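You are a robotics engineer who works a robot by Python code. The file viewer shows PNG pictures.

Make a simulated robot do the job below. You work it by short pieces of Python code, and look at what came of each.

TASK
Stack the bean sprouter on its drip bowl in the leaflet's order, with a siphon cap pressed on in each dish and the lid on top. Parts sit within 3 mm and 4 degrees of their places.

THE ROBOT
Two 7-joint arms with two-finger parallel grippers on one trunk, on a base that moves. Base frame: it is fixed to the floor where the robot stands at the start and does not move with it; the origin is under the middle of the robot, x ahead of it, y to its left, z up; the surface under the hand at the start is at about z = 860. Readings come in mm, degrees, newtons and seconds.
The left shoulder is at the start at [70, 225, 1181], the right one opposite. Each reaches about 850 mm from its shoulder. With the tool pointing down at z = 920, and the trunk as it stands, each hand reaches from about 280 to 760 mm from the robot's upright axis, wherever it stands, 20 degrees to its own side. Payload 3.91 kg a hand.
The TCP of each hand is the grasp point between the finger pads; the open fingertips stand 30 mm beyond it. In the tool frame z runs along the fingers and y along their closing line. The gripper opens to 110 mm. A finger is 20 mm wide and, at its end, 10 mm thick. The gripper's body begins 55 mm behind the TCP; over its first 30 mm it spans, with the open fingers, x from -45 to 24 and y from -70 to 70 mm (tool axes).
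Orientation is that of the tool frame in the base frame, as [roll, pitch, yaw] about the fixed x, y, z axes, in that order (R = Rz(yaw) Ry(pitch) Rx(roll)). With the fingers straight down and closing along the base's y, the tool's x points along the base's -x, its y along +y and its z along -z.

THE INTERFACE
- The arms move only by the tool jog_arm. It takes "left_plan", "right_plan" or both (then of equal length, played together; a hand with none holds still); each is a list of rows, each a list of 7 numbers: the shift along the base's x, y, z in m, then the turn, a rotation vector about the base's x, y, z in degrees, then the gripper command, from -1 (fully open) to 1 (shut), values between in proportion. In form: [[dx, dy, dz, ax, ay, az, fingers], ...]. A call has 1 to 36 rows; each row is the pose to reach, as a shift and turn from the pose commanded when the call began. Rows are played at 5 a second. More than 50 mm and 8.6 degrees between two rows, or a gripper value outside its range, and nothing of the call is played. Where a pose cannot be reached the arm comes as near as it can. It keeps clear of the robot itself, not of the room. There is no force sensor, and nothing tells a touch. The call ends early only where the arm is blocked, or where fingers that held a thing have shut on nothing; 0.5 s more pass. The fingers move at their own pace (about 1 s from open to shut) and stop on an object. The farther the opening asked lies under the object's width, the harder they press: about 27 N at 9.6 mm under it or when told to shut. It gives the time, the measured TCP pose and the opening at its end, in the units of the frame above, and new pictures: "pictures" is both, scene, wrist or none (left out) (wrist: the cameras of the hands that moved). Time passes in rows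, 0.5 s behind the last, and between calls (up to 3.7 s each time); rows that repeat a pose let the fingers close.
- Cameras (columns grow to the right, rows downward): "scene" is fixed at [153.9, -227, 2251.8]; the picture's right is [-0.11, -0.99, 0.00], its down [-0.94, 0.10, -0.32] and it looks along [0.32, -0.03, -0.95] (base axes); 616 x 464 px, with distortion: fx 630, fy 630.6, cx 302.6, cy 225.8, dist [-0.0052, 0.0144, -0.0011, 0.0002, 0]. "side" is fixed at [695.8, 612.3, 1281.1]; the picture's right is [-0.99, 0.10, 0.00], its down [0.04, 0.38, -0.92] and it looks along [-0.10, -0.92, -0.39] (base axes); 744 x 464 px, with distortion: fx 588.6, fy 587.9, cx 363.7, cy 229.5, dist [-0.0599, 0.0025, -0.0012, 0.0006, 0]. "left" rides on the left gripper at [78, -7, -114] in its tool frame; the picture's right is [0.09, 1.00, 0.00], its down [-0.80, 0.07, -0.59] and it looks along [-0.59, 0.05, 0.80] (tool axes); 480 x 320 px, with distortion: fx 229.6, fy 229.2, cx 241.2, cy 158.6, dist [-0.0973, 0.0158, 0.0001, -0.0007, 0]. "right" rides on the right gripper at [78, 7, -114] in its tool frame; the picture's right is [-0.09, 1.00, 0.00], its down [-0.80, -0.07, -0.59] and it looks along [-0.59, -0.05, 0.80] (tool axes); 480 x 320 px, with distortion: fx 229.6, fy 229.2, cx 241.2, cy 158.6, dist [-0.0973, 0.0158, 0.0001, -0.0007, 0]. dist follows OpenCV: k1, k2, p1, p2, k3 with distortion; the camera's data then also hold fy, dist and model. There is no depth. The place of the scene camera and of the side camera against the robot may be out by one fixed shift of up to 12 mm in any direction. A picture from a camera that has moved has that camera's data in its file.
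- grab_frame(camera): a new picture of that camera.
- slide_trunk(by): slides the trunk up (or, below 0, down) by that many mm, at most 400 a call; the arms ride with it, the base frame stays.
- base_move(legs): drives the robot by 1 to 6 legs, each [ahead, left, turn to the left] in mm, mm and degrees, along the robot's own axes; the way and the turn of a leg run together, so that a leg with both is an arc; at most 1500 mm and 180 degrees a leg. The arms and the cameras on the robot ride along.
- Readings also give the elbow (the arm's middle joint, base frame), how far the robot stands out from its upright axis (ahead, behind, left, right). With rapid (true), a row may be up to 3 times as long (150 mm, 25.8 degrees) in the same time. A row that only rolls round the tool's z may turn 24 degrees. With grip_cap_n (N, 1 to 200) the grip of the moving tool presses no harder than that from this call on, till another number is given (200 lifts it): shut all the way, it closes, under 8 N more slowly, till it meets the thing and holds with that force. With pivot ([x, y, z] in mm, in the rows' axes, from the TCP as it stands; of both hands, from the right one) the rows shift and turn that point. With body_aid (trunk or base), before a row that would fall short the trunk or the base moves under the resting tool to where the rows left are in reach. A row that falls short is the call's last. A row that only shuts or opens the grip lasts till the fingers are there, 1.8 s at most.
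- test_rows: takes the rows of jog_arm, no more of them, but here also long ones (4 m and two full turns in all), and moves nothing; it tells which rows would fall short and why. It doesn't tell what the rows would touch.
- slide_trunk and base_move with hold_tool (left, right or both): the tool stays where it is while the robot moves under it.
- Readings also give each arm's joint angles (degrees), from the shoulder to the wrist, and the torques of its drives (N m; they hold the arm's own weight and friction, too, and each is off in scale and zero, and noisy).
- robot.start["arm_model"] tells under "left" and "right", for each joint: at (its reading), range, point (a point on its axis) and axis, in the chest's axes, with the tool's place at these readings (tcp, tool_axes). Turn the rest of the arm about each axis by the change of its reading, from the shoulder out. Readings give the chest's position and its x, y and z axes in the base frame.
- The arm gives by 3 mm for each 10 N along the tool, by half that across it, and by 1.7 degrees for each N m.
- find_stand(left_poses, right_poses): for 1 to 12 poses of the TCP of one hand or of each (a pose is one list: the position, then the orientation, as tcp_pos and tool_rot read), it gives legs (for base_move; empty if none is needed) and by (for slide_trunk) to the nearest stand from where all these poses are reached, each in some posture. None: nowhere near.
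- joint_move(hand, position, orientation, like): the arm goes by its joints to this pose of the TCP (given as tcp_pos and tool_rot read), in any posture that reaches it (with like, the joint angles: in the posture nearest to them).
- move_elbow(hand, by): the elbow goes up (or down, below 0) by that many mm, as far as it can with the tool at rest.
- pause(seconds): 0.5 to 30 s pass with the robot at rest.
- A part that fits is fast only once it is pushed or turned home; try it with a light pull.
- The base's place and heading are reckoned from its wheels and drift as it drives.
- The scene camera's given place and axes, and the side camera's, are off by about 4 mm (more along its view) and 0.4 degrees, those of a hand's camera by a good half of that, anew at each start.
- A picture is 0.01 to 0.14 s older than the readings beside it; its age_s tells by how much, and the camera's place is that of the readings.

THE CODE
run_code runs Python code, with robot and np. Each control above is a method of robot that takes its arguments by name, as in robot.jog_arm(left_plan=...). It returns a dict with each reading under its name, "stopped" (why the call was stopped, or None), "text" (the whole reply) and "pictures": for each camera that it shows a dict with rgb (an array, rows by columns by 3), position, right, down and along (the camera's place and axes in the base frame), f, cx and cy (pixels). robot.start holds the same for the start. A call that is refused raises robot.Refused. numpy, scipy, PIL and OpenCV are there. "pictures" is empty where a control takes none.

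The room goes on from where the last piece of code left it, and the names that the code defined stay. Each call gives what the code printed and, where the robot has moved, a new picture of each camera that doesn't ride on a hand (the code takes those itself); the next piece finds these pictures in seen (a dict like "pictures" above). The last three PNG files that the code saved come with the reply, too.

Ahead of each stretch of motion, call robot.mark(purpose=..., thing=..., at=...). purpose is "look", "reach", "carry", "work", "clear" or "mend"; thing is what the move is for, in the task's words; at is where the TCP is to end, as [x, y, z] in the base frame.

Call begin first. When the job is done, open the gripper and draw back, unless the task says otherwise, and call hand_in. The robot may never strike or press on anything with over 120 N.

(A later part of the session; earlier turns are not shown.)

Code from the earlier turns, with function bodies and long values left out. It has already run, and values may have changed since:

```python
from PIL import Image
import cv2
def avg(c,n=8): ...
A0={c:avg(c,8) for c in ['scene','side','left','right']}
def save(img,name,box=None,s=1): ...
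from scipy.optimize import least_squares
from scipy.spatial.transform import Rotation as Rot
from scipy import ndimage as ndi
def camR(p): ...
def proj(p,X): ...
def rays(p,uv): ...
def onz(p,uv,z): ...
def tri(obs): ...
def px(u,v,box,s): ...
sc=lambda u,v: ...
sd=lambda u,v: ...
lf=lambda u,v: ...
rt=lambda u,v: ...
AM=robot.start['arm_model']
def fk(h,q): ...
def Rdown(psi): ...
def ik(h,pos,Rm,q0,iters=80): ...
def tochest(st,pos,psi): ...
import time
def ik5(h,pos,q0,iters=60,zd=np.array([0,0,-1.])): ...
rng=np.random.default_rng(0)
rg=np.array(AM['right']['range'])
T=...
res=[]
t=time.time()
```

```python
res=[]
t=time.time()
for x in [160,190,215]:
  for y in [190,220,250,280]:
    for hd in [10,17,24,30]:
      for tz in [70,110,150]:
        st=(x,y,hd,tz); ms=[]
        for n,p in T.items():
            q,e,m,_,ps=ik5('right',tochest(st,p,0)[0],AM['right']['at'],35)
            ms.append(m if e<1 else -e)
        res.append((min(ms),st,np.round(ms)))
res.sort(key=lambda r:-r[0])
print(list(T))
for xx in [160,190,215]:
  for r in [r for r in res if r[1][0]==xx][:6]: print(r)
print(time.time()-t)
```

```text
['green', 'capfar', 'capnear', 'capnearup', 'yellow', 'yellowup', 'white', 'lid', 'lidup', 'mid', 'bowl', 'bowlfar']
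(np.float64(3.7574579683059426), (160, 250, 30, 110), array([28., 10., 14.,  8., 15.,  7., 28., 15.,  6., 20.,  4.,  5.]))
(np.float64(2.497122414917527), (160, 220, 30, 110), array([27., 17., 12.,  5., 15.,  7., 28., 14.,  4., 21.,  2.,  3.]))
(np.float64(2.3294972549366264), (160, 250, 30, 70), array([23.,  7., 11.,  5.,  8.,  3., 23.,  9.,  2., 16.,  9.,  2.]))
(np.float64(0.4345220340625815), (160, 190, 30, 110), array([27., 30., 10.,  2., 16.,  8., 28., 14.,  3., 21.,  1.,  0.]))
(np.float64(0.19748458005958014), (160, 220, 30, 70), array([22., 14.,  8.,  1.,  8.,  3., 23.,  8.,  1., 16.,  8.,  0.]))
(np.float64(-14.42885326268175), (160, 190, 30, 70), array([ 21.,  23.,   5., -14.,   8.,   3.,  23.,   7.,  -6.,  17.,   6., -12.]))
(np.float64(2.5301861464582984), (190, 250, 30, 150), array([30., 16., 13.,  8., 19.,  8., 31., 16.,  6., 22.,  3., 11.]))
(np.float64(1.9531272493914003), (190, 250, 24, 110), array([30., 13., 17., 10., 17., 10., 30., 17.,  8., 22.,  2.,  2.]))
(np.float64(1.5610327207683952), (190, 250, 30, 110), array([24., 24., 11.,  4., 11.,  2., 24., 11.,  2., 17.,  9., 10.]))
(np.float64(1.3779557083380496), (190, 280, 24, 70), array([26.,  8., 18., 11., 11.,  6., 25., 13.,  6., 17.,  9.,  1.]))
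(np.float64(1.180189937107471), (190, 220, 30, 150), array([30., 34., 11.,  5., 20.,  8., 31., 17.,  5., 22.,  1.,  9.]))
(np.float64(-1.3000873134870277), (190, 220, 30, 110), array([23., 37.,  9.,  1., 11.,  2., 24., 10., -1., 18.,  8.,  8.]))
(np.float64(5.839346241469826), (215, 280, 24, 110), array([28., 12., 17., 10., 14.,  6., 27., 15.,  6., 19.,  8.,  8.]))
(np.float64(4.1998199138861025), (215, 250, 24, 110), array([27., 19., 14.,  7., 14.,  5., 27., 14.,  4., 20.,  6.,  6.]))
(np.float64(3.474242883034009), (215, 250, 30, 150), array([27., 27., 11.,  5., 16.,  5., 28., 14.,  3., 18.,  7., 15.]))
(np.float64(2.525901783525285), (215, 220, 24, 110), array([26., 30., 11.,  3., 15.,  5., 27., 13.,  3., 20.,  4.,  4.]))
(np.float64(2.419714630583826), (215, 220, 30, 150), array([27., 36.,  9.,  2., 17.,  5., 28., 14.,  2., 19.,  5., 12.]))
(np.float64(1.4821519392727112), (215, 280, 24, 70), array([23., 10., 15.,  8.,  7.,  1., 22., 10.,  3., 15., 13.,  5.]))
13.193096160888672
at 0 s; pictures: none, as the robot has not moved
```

```python
from scipy.special import ndtr
def circ(c,r,ang):
    a=np.radians(np.atleast_1d(ang)); return np.c_[c[0]+r*np.cos(a),c[1]+r*np.sin(a),np.full(len(a),float(c[2]))]
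def samp(img,uv):
    return np.stack([ndi.map_coordinates(img[...,k],[uv[...,1],uv[...,0]],order=1,mode='nearest') for k in range(3)],-1)
def rim_obs(p,c,Ro,w,angs,sig=0.7,srch=2.0,off=(0,0),Rm=None,minq=2.5):
    """w>0: band of width w (returns midline); w=0: single edge"""
    img=np.asarray(p['rgb'],float); out=[]
    def C(r,a):
        X=circ((0,0,0),r,a)
        if Rm is not None: X=X@Rm.T
        return proj(p,X+np.asarray(c))+off
    for a in angs:
        aa=a+np.linspace(-1,1,5)*min(12,2.5*68/Ro)
        m=C(Ro-w/2,aa); t=m[3]-m[1]; t/=np.linalg.norm(t); n=np.array([t[1],-t[0]])
        d=(C(Ro+.5,a)-C(Ro-.5,a))[0]
        if d@n<0:n=-n
        hw=(d@n)*w/2
        if not(4<m[2,0]<img.shape[1]-5 and 4<m[2,1]<img.shape[0]-5): continue
        L=hw+2.2*sig+0.7; st=0.1
        s=np.arange(-L-srch,L+srch+1e-6,st)
        prof=samp(img,m[:,None,:]+s[None,:,None]*n).mean(0)
        N=int(2*L/st); x=(np.arange(N)-(N-1)/2)*st
        if w>0: B=np.c_[ndtr((x-hw)/sig),ndtr((x+hw)/sig)]
        else: B=np.c_[ndtr(x/sig)]
        B=B-B.mean(0); Q,_=np.linalg.qr(B)
        W=np.lib.stride_tricks.sliding_window_view(prof,N,0); W=W-W.mean(2,keepdims=True)
        tot=(W**2).sum((1,2)); ex=((W@Q)**2).sum((1,2)); rs=tot-ex
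        scv=ex/(rs+N*3*6.0)
        k=scv.argmax()
        if k in(0,len(scv)-1) or scv[k]<minq: continue
        sh=s[k]+(N-1)/2*st
        out.append((a,*(m[2]+sh*n),*n,scv[k]))
    return np.array(out).reshape(-1,6)
def rim_res(p,c,r,o,Rm=None):
    a=o[:,0].copy()
    def C(a):
        X=circ((0,0,0),r,a)
        if Rm is not None: X=X@Rm.T
        return proj(p,X+np.asarray(c))
    for i in range(2):
        m=C(a); t=C(a+0.5)-C(a-0.5)
        a+=np.clip(((o[:,1:3]-m)*t).sum(1)/(t*t).sum(1),-10,10)
    m=C(a); t=C(a+0.5)-C(a-0.5); n=np.c_[t[:,1],-t[:,0]]/np.linalg.norm(t,axis=1,keepdims=True)
    return ((o[:,1:3]-m)*n).sum(1)
from PIL import ImageDraw
def show(p,name,box=None,s=3,pts=(),lines=()):
    img=p['rgb']; box=box or (0,0,img.shape[1],img.shape[0]); box=tuple(int(b) for b in box)
    im=Image.fromarray(np.clip(np.asarray(img,float)+.5,0,255).astype(np.uint8)).crop(box)
    im=im.resize((int(im.width*s),int(im.height*s)),Image.BICUBIC); d=ImageDraw.Draw(im)
    f=lambda q:((q[0]-box[0]+.5)*s-.5,(q[1]-box[1]+.5)*s-.5)
    for L in lines: d.line([f(q) for q in L],fill=(0,255,255),width=1)
    for q in pts:
        x,y=f(q); d.ellipse([x-1.5,y-1.5,x+1.5,y+1.5],fill=(255,0,255))
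    if name: im.save(name)
    return im
ALL=np.arange(0,360,6.)
def fit1(p,c,Ro=70,w=4,angs=ALL,sig=.7,srchs=(4,2,1.2),freeR=True):
    c=np.array(c,float)
    for sr in srchs:
        o=rim_obs(p,c,Ro,w,angs,sig,sr)
        r=least_squares(lambda x:np.r_[rim_res(p,[x[0],x[1],c[2]],x[2]-w/2,o),(x[2]-Ro)*(0.2 if freeR else 100)],[c[0],c[1],Ro],loss='cauchy',f_scale=.3*sr/1.2)
        c[:2]=r.x[:2]; Ro=r.x[2] if freeR else Ro
    return c,Ro,o,r.fun[:-1]
G0=dict(bowl=(872,52,912),white=(629,-155,908),green=(631,-314,908),yellow=(473,-156,908))
ar=lambda a,b:np.arange(a,b,6.)
views={'scene':dict(bowl=ALL,white=ALL,green=ar(-130,120),yellow=ar(-20,240)),
       'side':dict(bowl=ALL,white=ALL,green=ALL,yellow=ALL),
       'right':dict(green=ar(35,320),yellow=ar(30,350),white=ar(170,330)),
       'left':dict(green=ALL,white=ar(90,340),yellow=ar(-80,90))}
O0={}
for cam,vs in views.items():
    pts=[];ls=[]
    for n,angs in vs.items():
        c,Ro,o,r=fit1(A0[cam],G0[n],angs=angs,sig=.7 if cam in('scene','side') else 1.0)
        O0[cam,n]=o[np.abs(r)<.6]; pts+=list(o[:,1:3]); 
        print(cam,n,c,round(Ro,2),len(o),np.median(np.abs(r)).round(2))
    if cam=='scene': show(A0[cam],'a.png',(110,90,370,335),4,pts)
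    if cam=='side': show(A0[cam],'b.png',(60,200,530,450),3,pts)
    if cam=='right': show(A0[cam],'c.png',(180,20,380,200),5,pts)
```

```text
scene bowl [874.53  53.29 912.  ] 69.74 60 0.06
scene white [ 631.63 -154.11  908.  ] 69.9 60 0.07
scene green [ 632.71 -312.89  908.  ] 69.99 42 0.06
scene yellow [ 472.77 -155.13  908.  ] 69.89 44 0.07
side bowl [871.78  64.65 912.  ] 66.41 27 0.6
side white [ 629.65 -150.71  908.  ] 68.12 31 0.28
side green [ 629.94 -301.13  908.  ] 72.82 49 0.45
side yellow [ 470.43 -159.56  908.  ] 68.38 25 0.44
right green [ 633.95 -307.47  908.  ] 66.95 47 0.3
right yellow [ 474.97 -152.27  908.  ] 69.44 46 0.31
right white [ 630.87 -155.56  908.  ] 66.11 25 0.21
left green [ 639.47 -313.62  908.  ] 70.93 41 0.27
left white [ 637.85 -152.39  908.  ] 70.58 39 0.3
left yellow [ 476.12 -153.89  908.  ] 71.18 23 0.24
at 0 s; pictures: a.png, b.png, c.png
```

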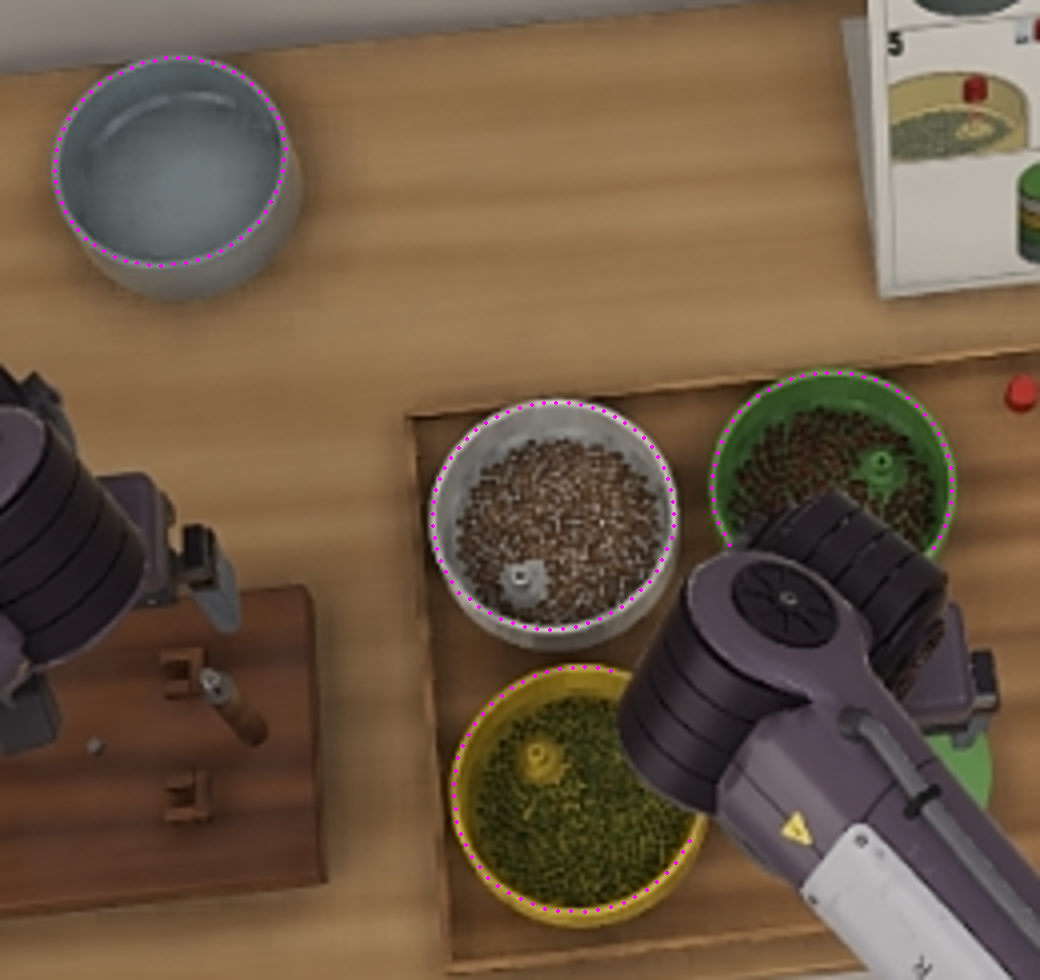

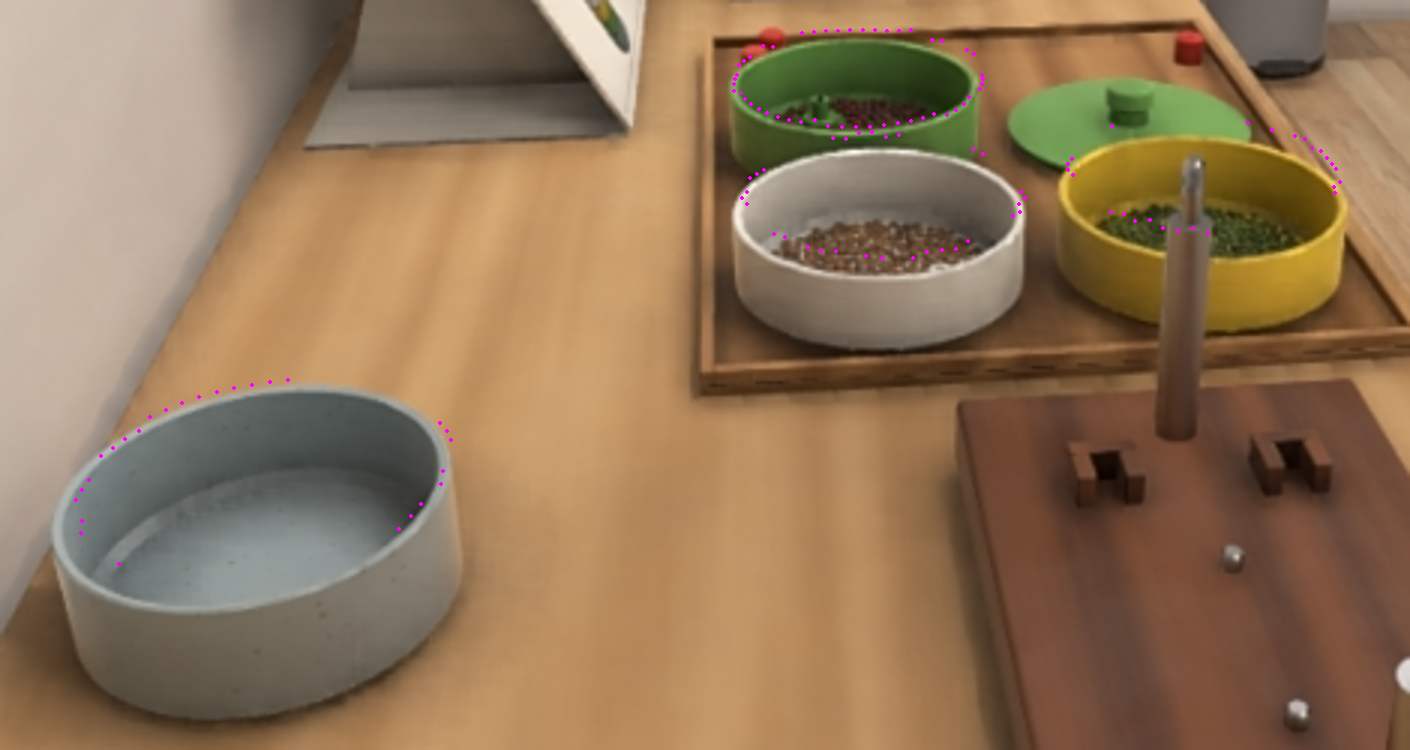

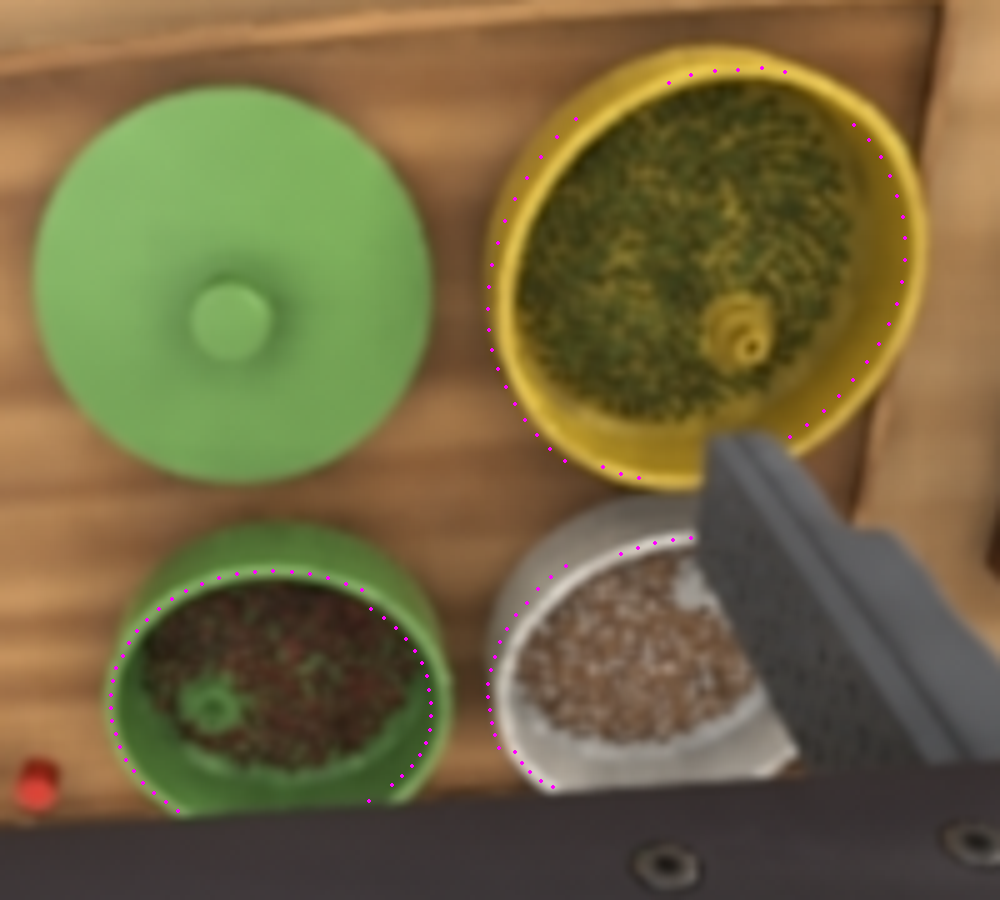

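```python
def coarse(p,c,Ro,w,angs,rad=10):
    g=np.asarray(p['rgb'],float).mean(2)
    m=proj(p,circ(c,Ro-w/2,angs)); t=proj(p,circ(c,Ro-w/2,angs+1))-m; n=np.c_[t[:,1],-t[:,0]]/np.linalg.norm(t,axis=1,keepdims=True)
    hw=np.abs(((proj(p,circ(c,Ro,angs))-m)*n).sum(1))[:,None]+1.5
    S=lambda q:ndi.map_coordinates(g,[q[...,1],q[...,0]],order=1,mode='nearest')
    of=np.stack(np.meshgrid(*[np.arange(-rad,rad+.1,.5)]*2),-1).reshape(-1,1,2)
    v=np.clip(S(m+of)-np.maximum(S(m+of+n*hw),S(m+of-n*hw)),-5,15).sum(1)
    return of[v.argmax(),0]
def fit1(p,c,Ro=70,w=3.5,angs=ALL,sig=.7,srchs=(1.5,1.0),freeR=True,rad=10):
    c=np.array(c,float); off=coarse(p,c,Ro,w,angs,rad) if rad else np.zeros(2)
    for sr in srchs:
        o=rim_obs(p,c,Ro,w,angs,sig,sr,off); off=np.zeros(2)
        r=least_squares(lambda x:np.r_[rim_res(p,[x[0],x[1],c[2]],x[2]-w/2,o),(x[2]-Ro)*(0.2 if freeR else 100)],[c[0],c[1],Ro],loss='soft_l1',f_scale=.2)
        c[:2]=r.x[:2]; Ro=r.x[2] if freeR else Ro
    return c,Ro,o,r.fun[:-1]
views['side']['green']=ar(110,430)
O0={}
for cam,vs in views.items():
    pts=[];ls=[]
    for n,angs in vs.items():
        c,Ro,o,r=fit1(A0[cam],G0[n],angs=angs,sig=.7 if cam in('scene','side') else 1.0)
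        O0[cam,n]=o[np.abs(r)<.6]; pts+=list(o[:,1:3]); 
        print(cam,n,c,round(Ro,2),len(o),np.median(np.abs(r)).round(2))
    if cam=='left': show(A0[cam],'a.png',(0,0,200,150),5,pts)
    if cam=='side': show(A0[cam],'b.png',(60,200,530,450),3,pts)
    if cam=='right': show(A0[cam],'c.png',(180,20,380,200),5,pts)
```

```text
scene bowl [874.55  53.27 912.  ] 69.48 60 0.07
scene white [ 631.69 -154.08  908.  ] 69.69 60 0.08
scene green [ 632.71 -312.87  908.  ] 69.74 42 0.07
scene yellow [ 472.85 -155.13  908.  ] 69.64 44 0.06
side bowl [874.37  71.88 912.  ] 66.06 44 0.27
side white [ 633.94 -132.64  908.  ] 68.55 59 0.08
side green [ 633.93 -288.73  908.  ] 68.22 54 0.08
side yellow [ 478.11 -132.23  908.  ] 68.31 58 0.08
right green [ 635.27 -304.56  908.  ] 69.38 47 0.08
right yellow [ 476.5 -146.5  908. ] 69.36 54 0.1
right white [ 635.03 -146.14  908.  ] 69.77 25 0.05
left green [ 639.33 -306.23  908.  ] 69.18 60 0.16
left white [ 638.17 -147.21  908.  ] 70.15 41 0.08
left yellow [ 479.11 -148.68  908.  ] 69.62 29 0.09
at 0 s; pictures: b.png, c.png, a.png
```

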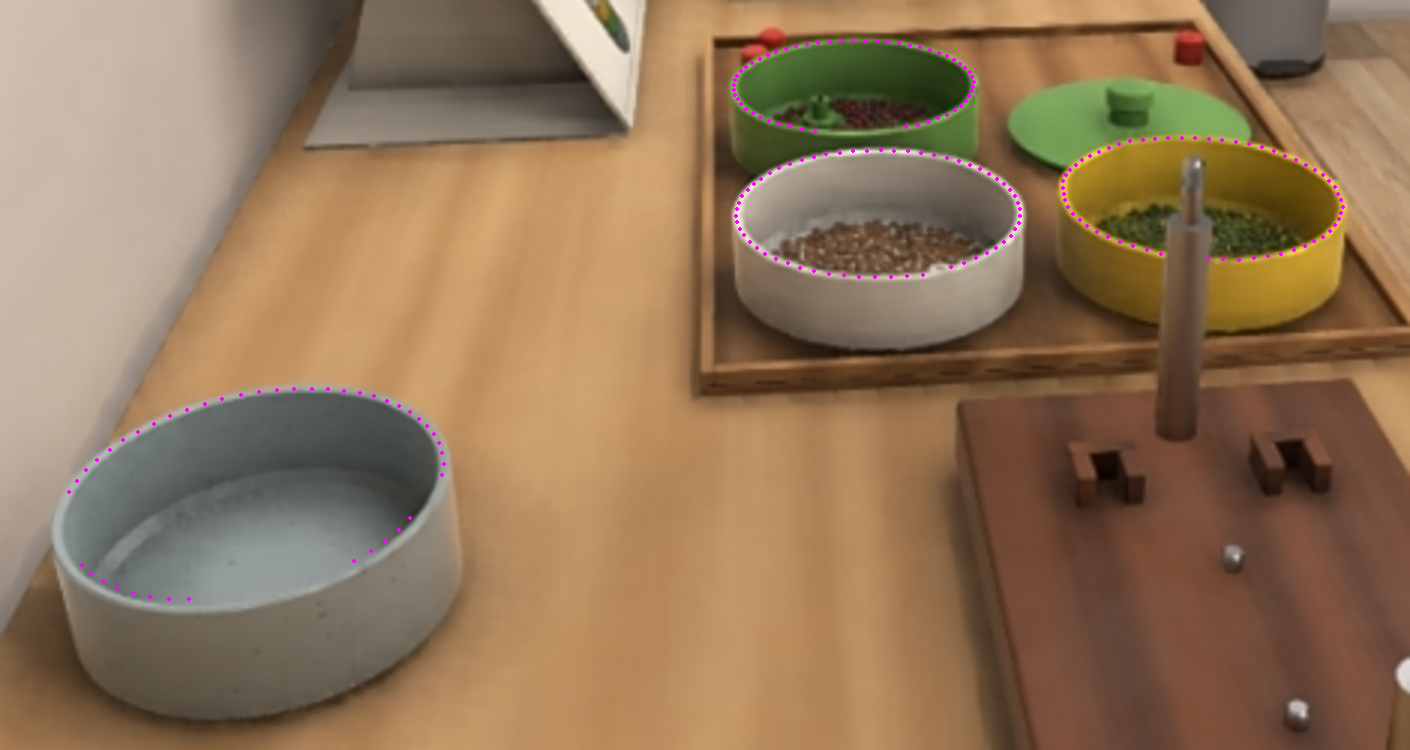

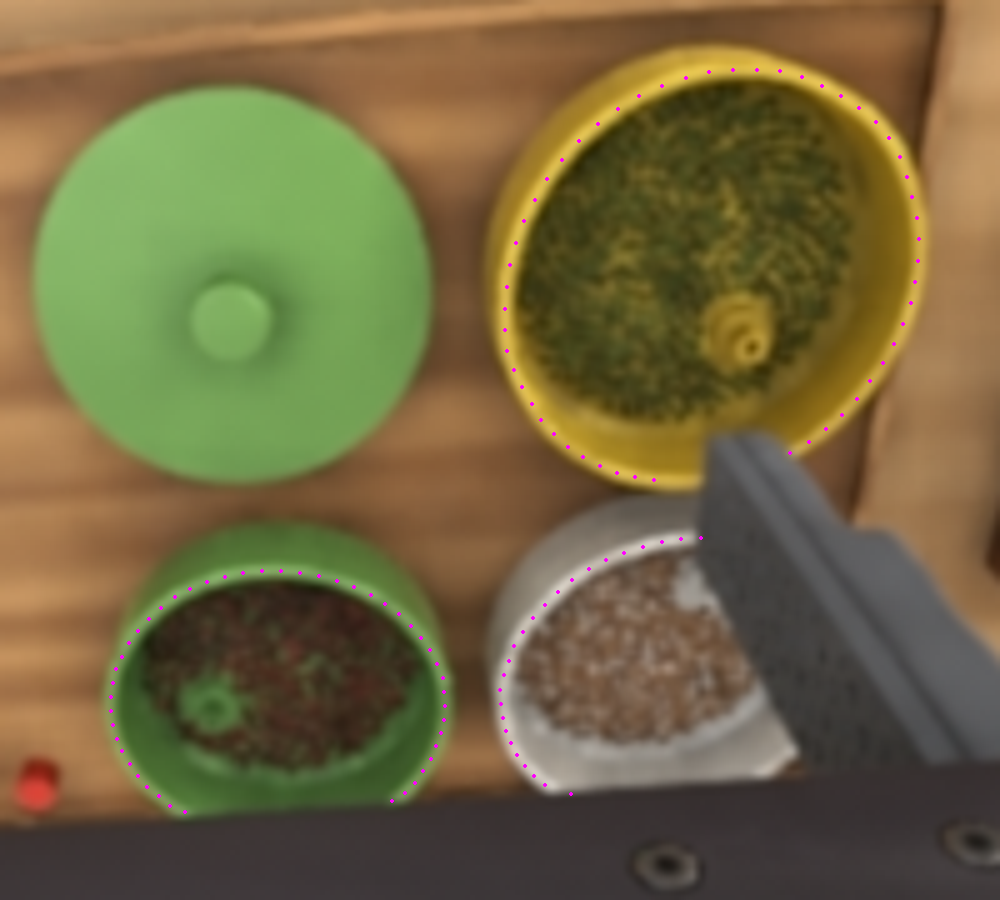

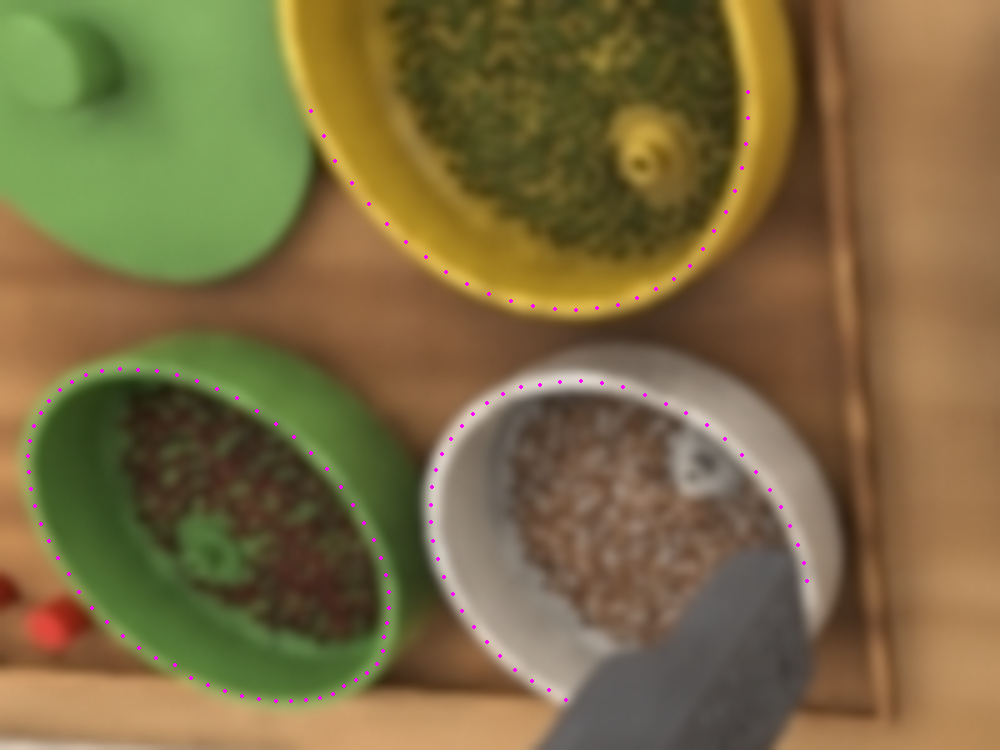

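```python
c,Ro,o,r=fit1(A0['side'],(875,72,912),Ro=67.5,srchs=(2,1.5,1)); O0['side','bowl']=o[np.abs(r)<.6]; print(c,Ro,len(o),np.median(np.abs(r)))
for d in [(-0.13,0.03,0),(-0.15,0.06,0),(-0.17,0.10,-0.03)]:
    print(robot.test_rows(left_plan=[[*d,0,0,0,-1]])['text'])
```

```text
[874.15  74.45 912.  ] 67.65501213153867 60 0.14087151235299575
every row is in reach
every row is in reach
every row is in reach
at 0 s; pictures: scene, side
```

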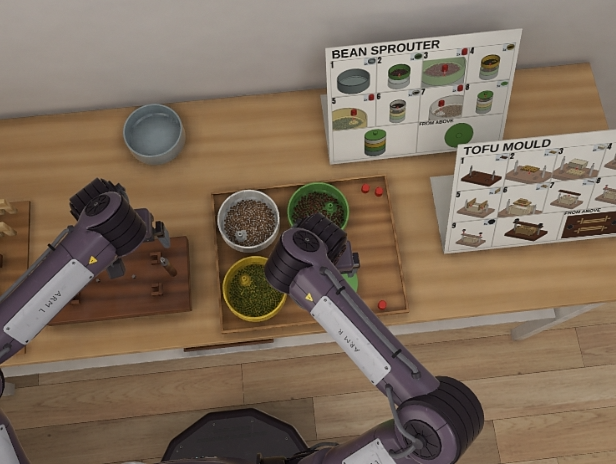

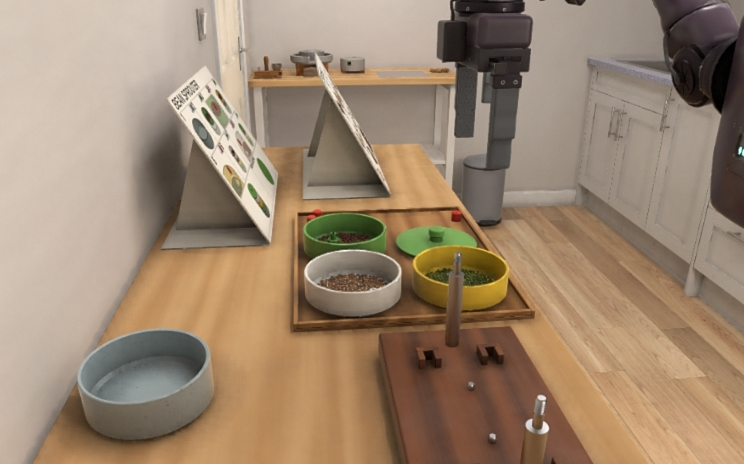

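```python
def ease(n): 
    t=np.arange(1,n+1)/n; return t*t*(3-2*t)
robot.mark(purpose='reach',thing='green dish (take the stand that reaches tray and drip bowl, idle hand tucked in)',at=[697,223,1164])
r=robot.jog_arm(left_plan=[[-0.14*s,0.05*s,0,0,0,0,-1] for s in ease(6)])
print(r['stopped'],r['left_tcp_pos'])
r=robot.slide_trunk(by=110,hold_tool='right')
print(r['stopped'],r['right_tcp_pos'],r['chest position'])
r=robot.base_move(legs=[[245,203,29]])
print(r['text']); last=r
```

```text
None [383.6, 109.0, 1167.2]
None [432.1, -273.9, 1162.4] [5.0, -1.2, 1289.8]
time_s: 7.2
left_tcp_pos: [463.7, 540.8, 1277.2]
left_tool_rot: [179.9, -0.1, -150.6]
left_gripper_width: 110.0
left_joint angles: [155.6, 27.8, -117.7, 112.6, -76.2, 54.4, 166.9]
left_joint torques: [9.95, 1.15, 3.52, -7.19, -0.26, -0.02, 0.16]
left_elbow: [178.2, 655.9, 1537.6]
right_tcp_pos: [693.9, 231.7, 1162.7]
right_tool_rot: [179.9, -0.1, -150.6]
right_gripper_width: 110.1
right_joint angles: [-24.8, 135.8, 33.0, 115.6, -69.1, 35.7, 145.6]
right_joint torques: [10.65, 4.83, 6.86, -4.68, -0.17, -0.18, 0.04]
right_elbow: [546.2, -28.6, 1489.1]
trunk travel left (down, up): [-786.0, 154.0]
robot x, y, heading: [183.2, 255.3, 29.4]
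stands out: [485.0, 265.0, 422.0, 507.0]
chest position: [186.7, 259.8, 1290.6]
chest axes: [[0.8713, 0.4908, -0.0039], [-0.4908, 0.8713, 0.0001], [0.0035, 0.0018, 1.0]]
at 7 s; pictures: scene, side
```

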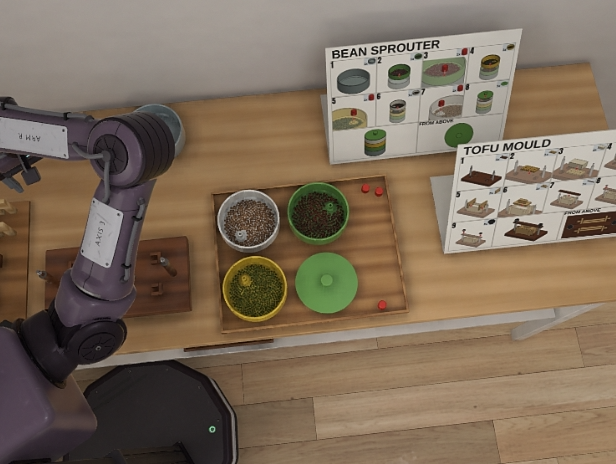

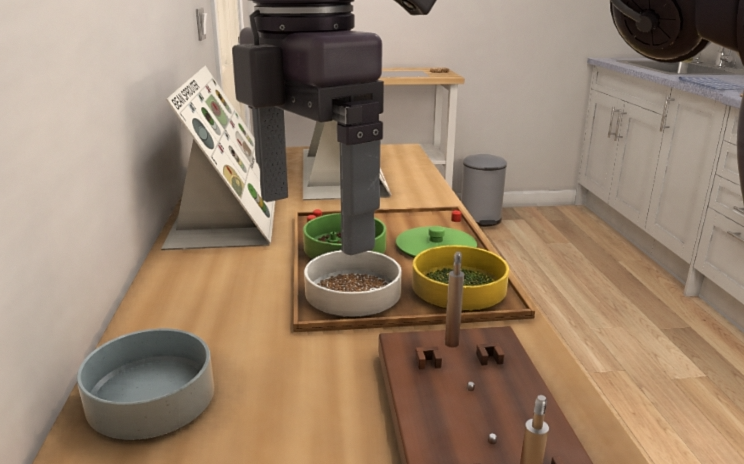

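```python
A1={c:avg(c,6) for c in ['scene','side','right']}; S1=last
show(A1['right'],'a.png',None,2.5)
show(A1['scene'],'b.png',(205,170,415,335),6)
show(A1['side'],'c.png',(220,0,460,270),4)
```

```text
at 7 s; pictures: a.png, b.png, c.png
```

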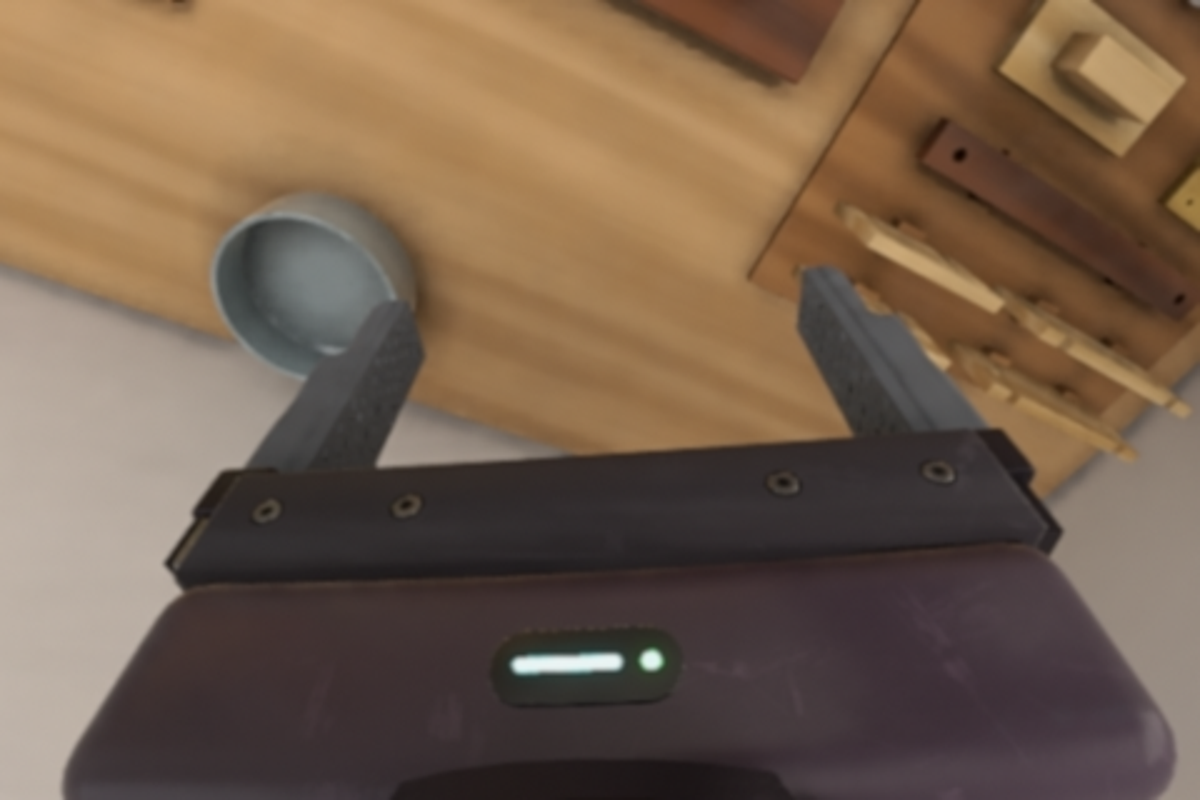

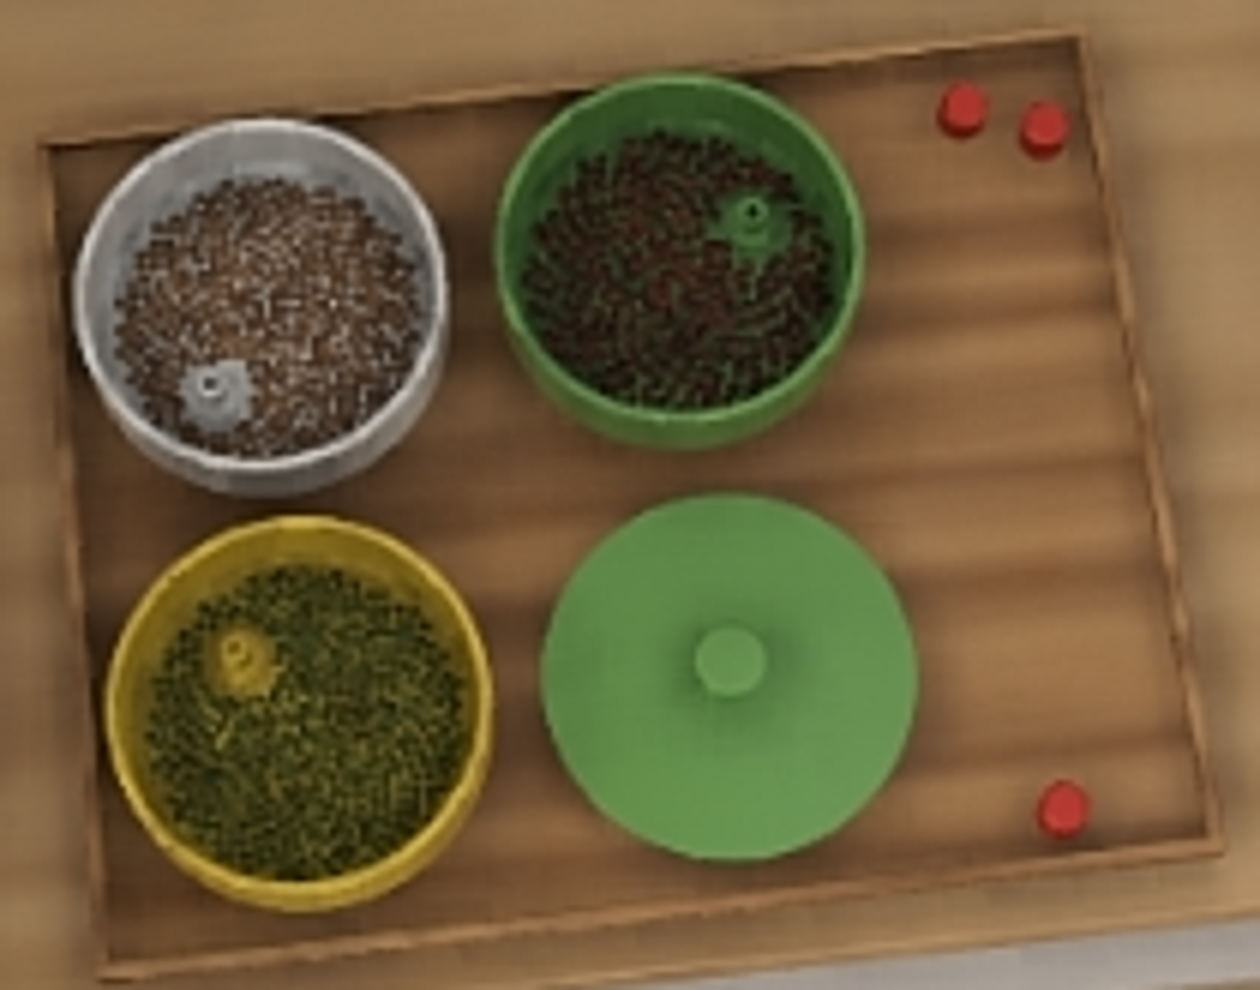

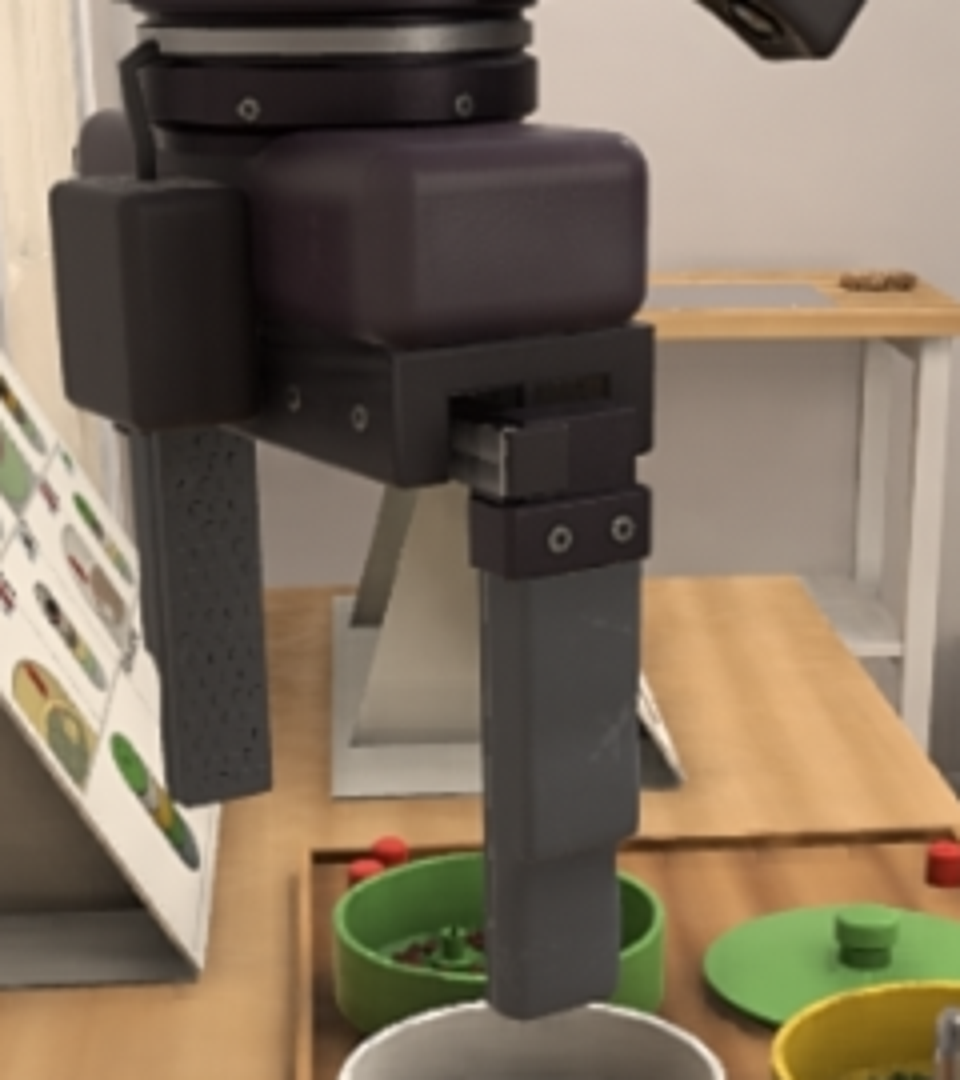

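```python
src=np.float32([px(62,170,(315,20),6),px(1245,48,(315,20),6),px(1118,765,(315,20),6),px(92,866,(315,20),6)])
H=cv2.getPerspectiveTransform(src,np.float32([[0,0],[1680,0],[1680,1188],[0,1188]]))
im=(A0['scene']['rgb']+A1['scene']['rgb'])/2
w=cv2.warpPerspective(im.astype(np.float32),H,(1680,1188),flags=cv2.INTER_LANCZOS4)
save(w*1.35,'a.png')
```

```text
at 7 s; pictures: a.png
```

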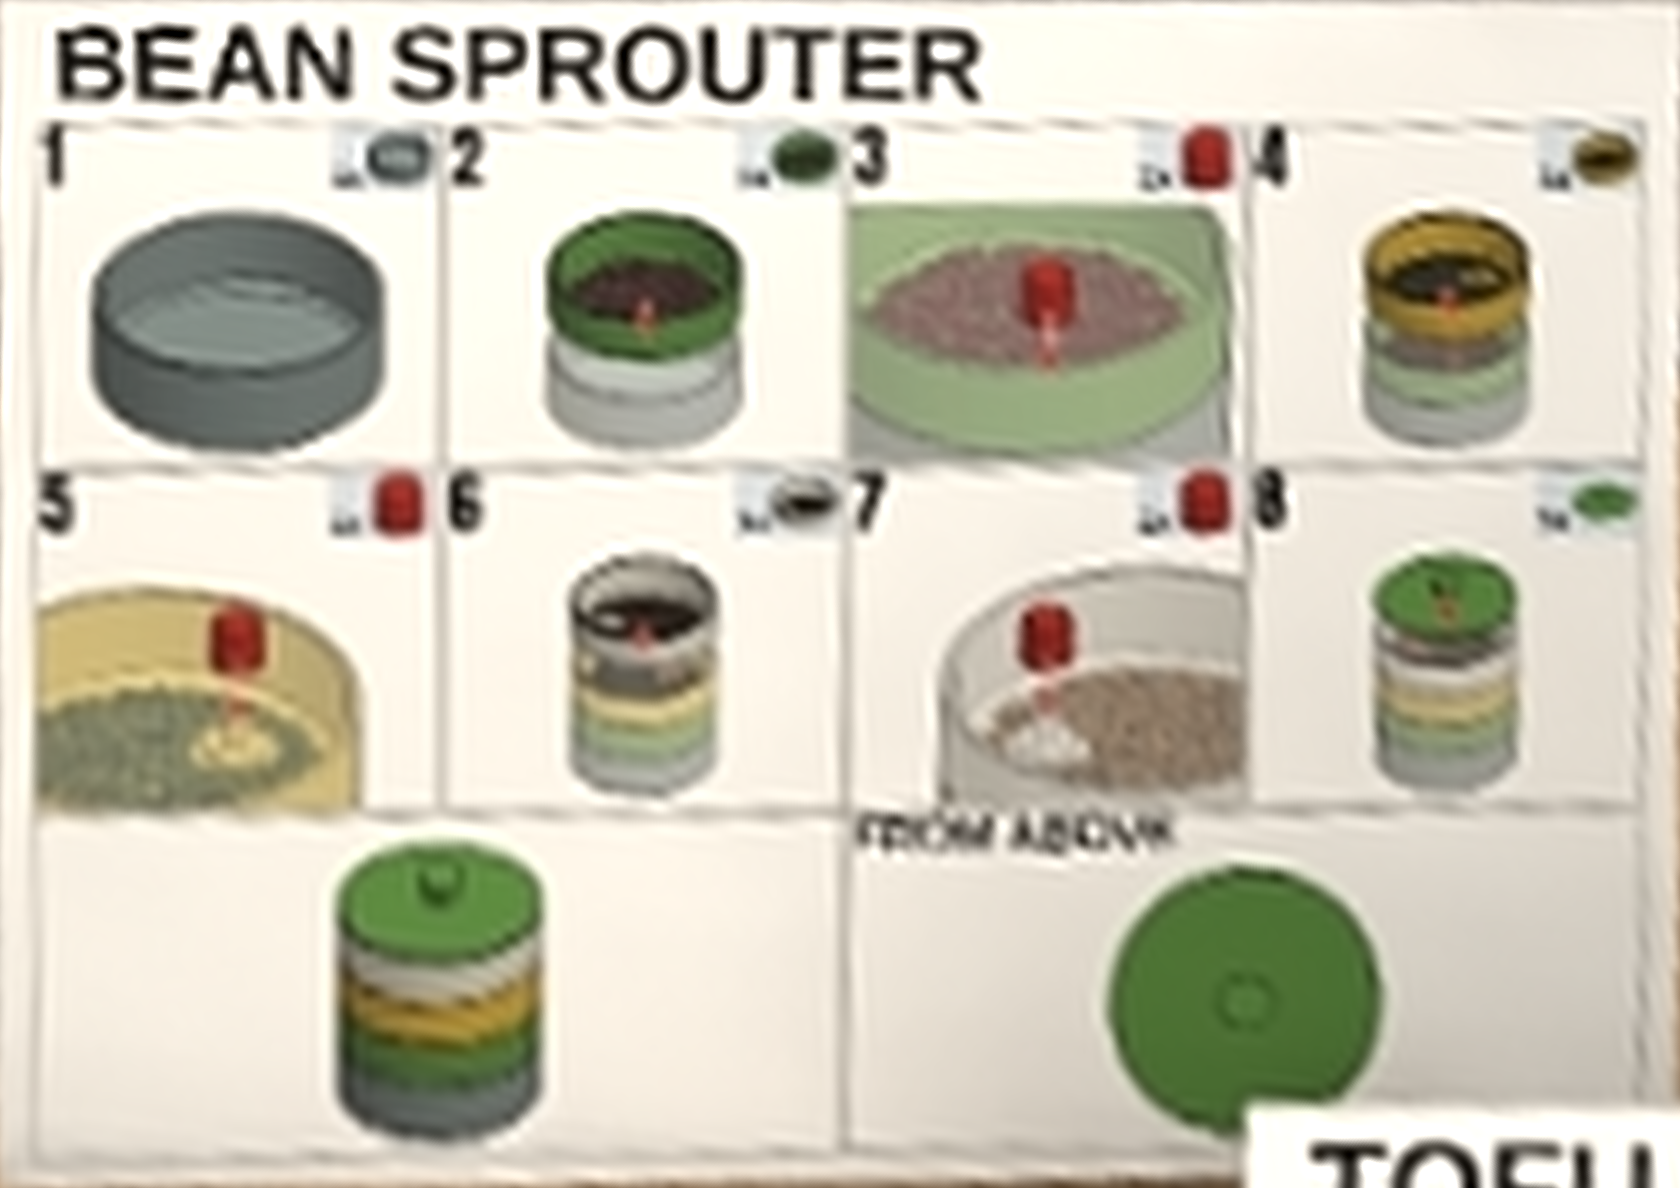

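```python
from scipy.interpolate import BSpline
def toolR(r): return Rot.from_euler('xyz',r['right_tool_rot'],degrees=True).as_matrix()
CMD=dict(p=np.array(last['right_tcp_pos'],float),R=toolR(last),w=110.)
g_of=lambda w:float(np.clip(1-w/55.,-1,1))
def plan(ctrl,Rm=None,w=None,v=40,av=7.5,n=None,wspan=(0,1),rspan=(0,1),start=None):
    """B-spline through control points from the commanded pose; v = top mm per row"""
    S=start or CMD
    P=np.array([S['p']]+[np.array(c,float) for c in ctrl]); k=min(2,len(P)-1)
    kn=np.r_[[0]*k,np.linspace(0,1,len(P)-k+1),[1]*k]
    D=BSpline(kn,P,k)(np.linspace(0,1,400)); s=np.r_[0,np.cumsum(np.linalg.norm(np.diff(D,axis=0),axis=1))]+np.arange(400)*1e-9
    Rm=S['R'] if Rm is None else (Rdown(Rm) if np.isscalar(Rm) else Rm); w=S['w'] if w is None else w
    rv=Rot.from_matrix(Rm@S['R'].T).as_rotvec()
    n=n or int(max(1,np.ceil(1.5*s[-1]/v),np.ceil(1.5*np.degrees(np.linalg.norm(rv))/av/(rspan[1]-rspan[0]))))
    out=[]
    for e in ease(n):
        fr=np.clip((e-rspan[0])/(rspan[1]-rspan[0]),0,1); fw=np.clip((e-wspan[0])/(wspan[1]-wspan[0]),0,1)
        out.append(dict(p=np.array([np.interp(e*s[-1],s,D[:,i]) for i in range(3)]),R=Rot.from_rotvec(rv*fr).as_matrix()@S['R'],w=S['w']+(w-S['w'])*fw))
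    return out
def rows(ps): return [[*map(float,(q['p']-CMD['p'])/1000),*map(float,Rot.from_matrix(q['R']@CMD['R'].T).as_rotvec(degrees=True)),g_of(q['w'])] for q in ps]
def test(ps): 
    t=robot.test_rows(right_plan=rows(ps))['text']; print(len(ps),'rows:',t); return 'every row is in reach' in t
LOG=[]
def rep(r):
    print('stop',r['stopped'],'t',r['time_s'],'tcp',r['right_tcp_pos'],'err',np.array(r['right_tcp_pos'])-CMD['p'],'rot',r['right_tool_rot'],'w',r['right_gripper_width'],'\n   q',r['right_joint angles'],'tau',r['right_joint torques'],'chest',r['chest position'])
def go(ps,**kw):
    global last
    r=robot.jog_arm(right_plan=rows(ps),**kw); last=r
    CMD.update(ps[-1]); rep(r); LOG.append((dict(CMD),{k:v for k,v in r.items() if k!='pictures'}))
    if r['stopped']: print(r['text'])
    return r
def snap(n=4,cams=('scene','side','right')):
    d={c:avg(c,n) for c in cams}; d['tcp']=np.array(last['right_tcp_pos'],float); d['R']=toolR(last); d['w']=last['right_gripper_width']; d['cmd']=dict(CMD); return d
A1.update(tcp=np.array(S1['right_tcp_pos']),R=toolR(S1),w=110.); A0.update(tcp=np.array(robot.start['right_tcp_pos']),R=toolR(robot.start),w=110.)
tg=circ((636,-305,975),68,-160)[0]
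ps=plan([(610,-230,1090),tg],110,26,v=48)
if test(ps):
    robot.mark(purpose='reach',thing='green dish',at=list(map(float,tg)))
    go(ps); A2=snap(); show(A2['right'],'a.png',None,2.5); show(A2['side'],'b.png',(280,100,520,330),4)
```

```text
20 rows: every row is in reach
stop None t 12.4 tcp [569.1, -331.1, 977.5] err [-3.   -2.84  2.5 ] rot [-180.0, -0.1, -70.0] w 25.2 
   q [35.0, 127.6, -97.4, 89.5, -34.1, 30.3, -14.6] tau [-2.05, 14.74, 4.68, -4.43, 0.01, -0.19, -0.03] chest [185.9, 256.0, 1290.5]
at 12 s; pictures: scene, side, a.png, b.png
```

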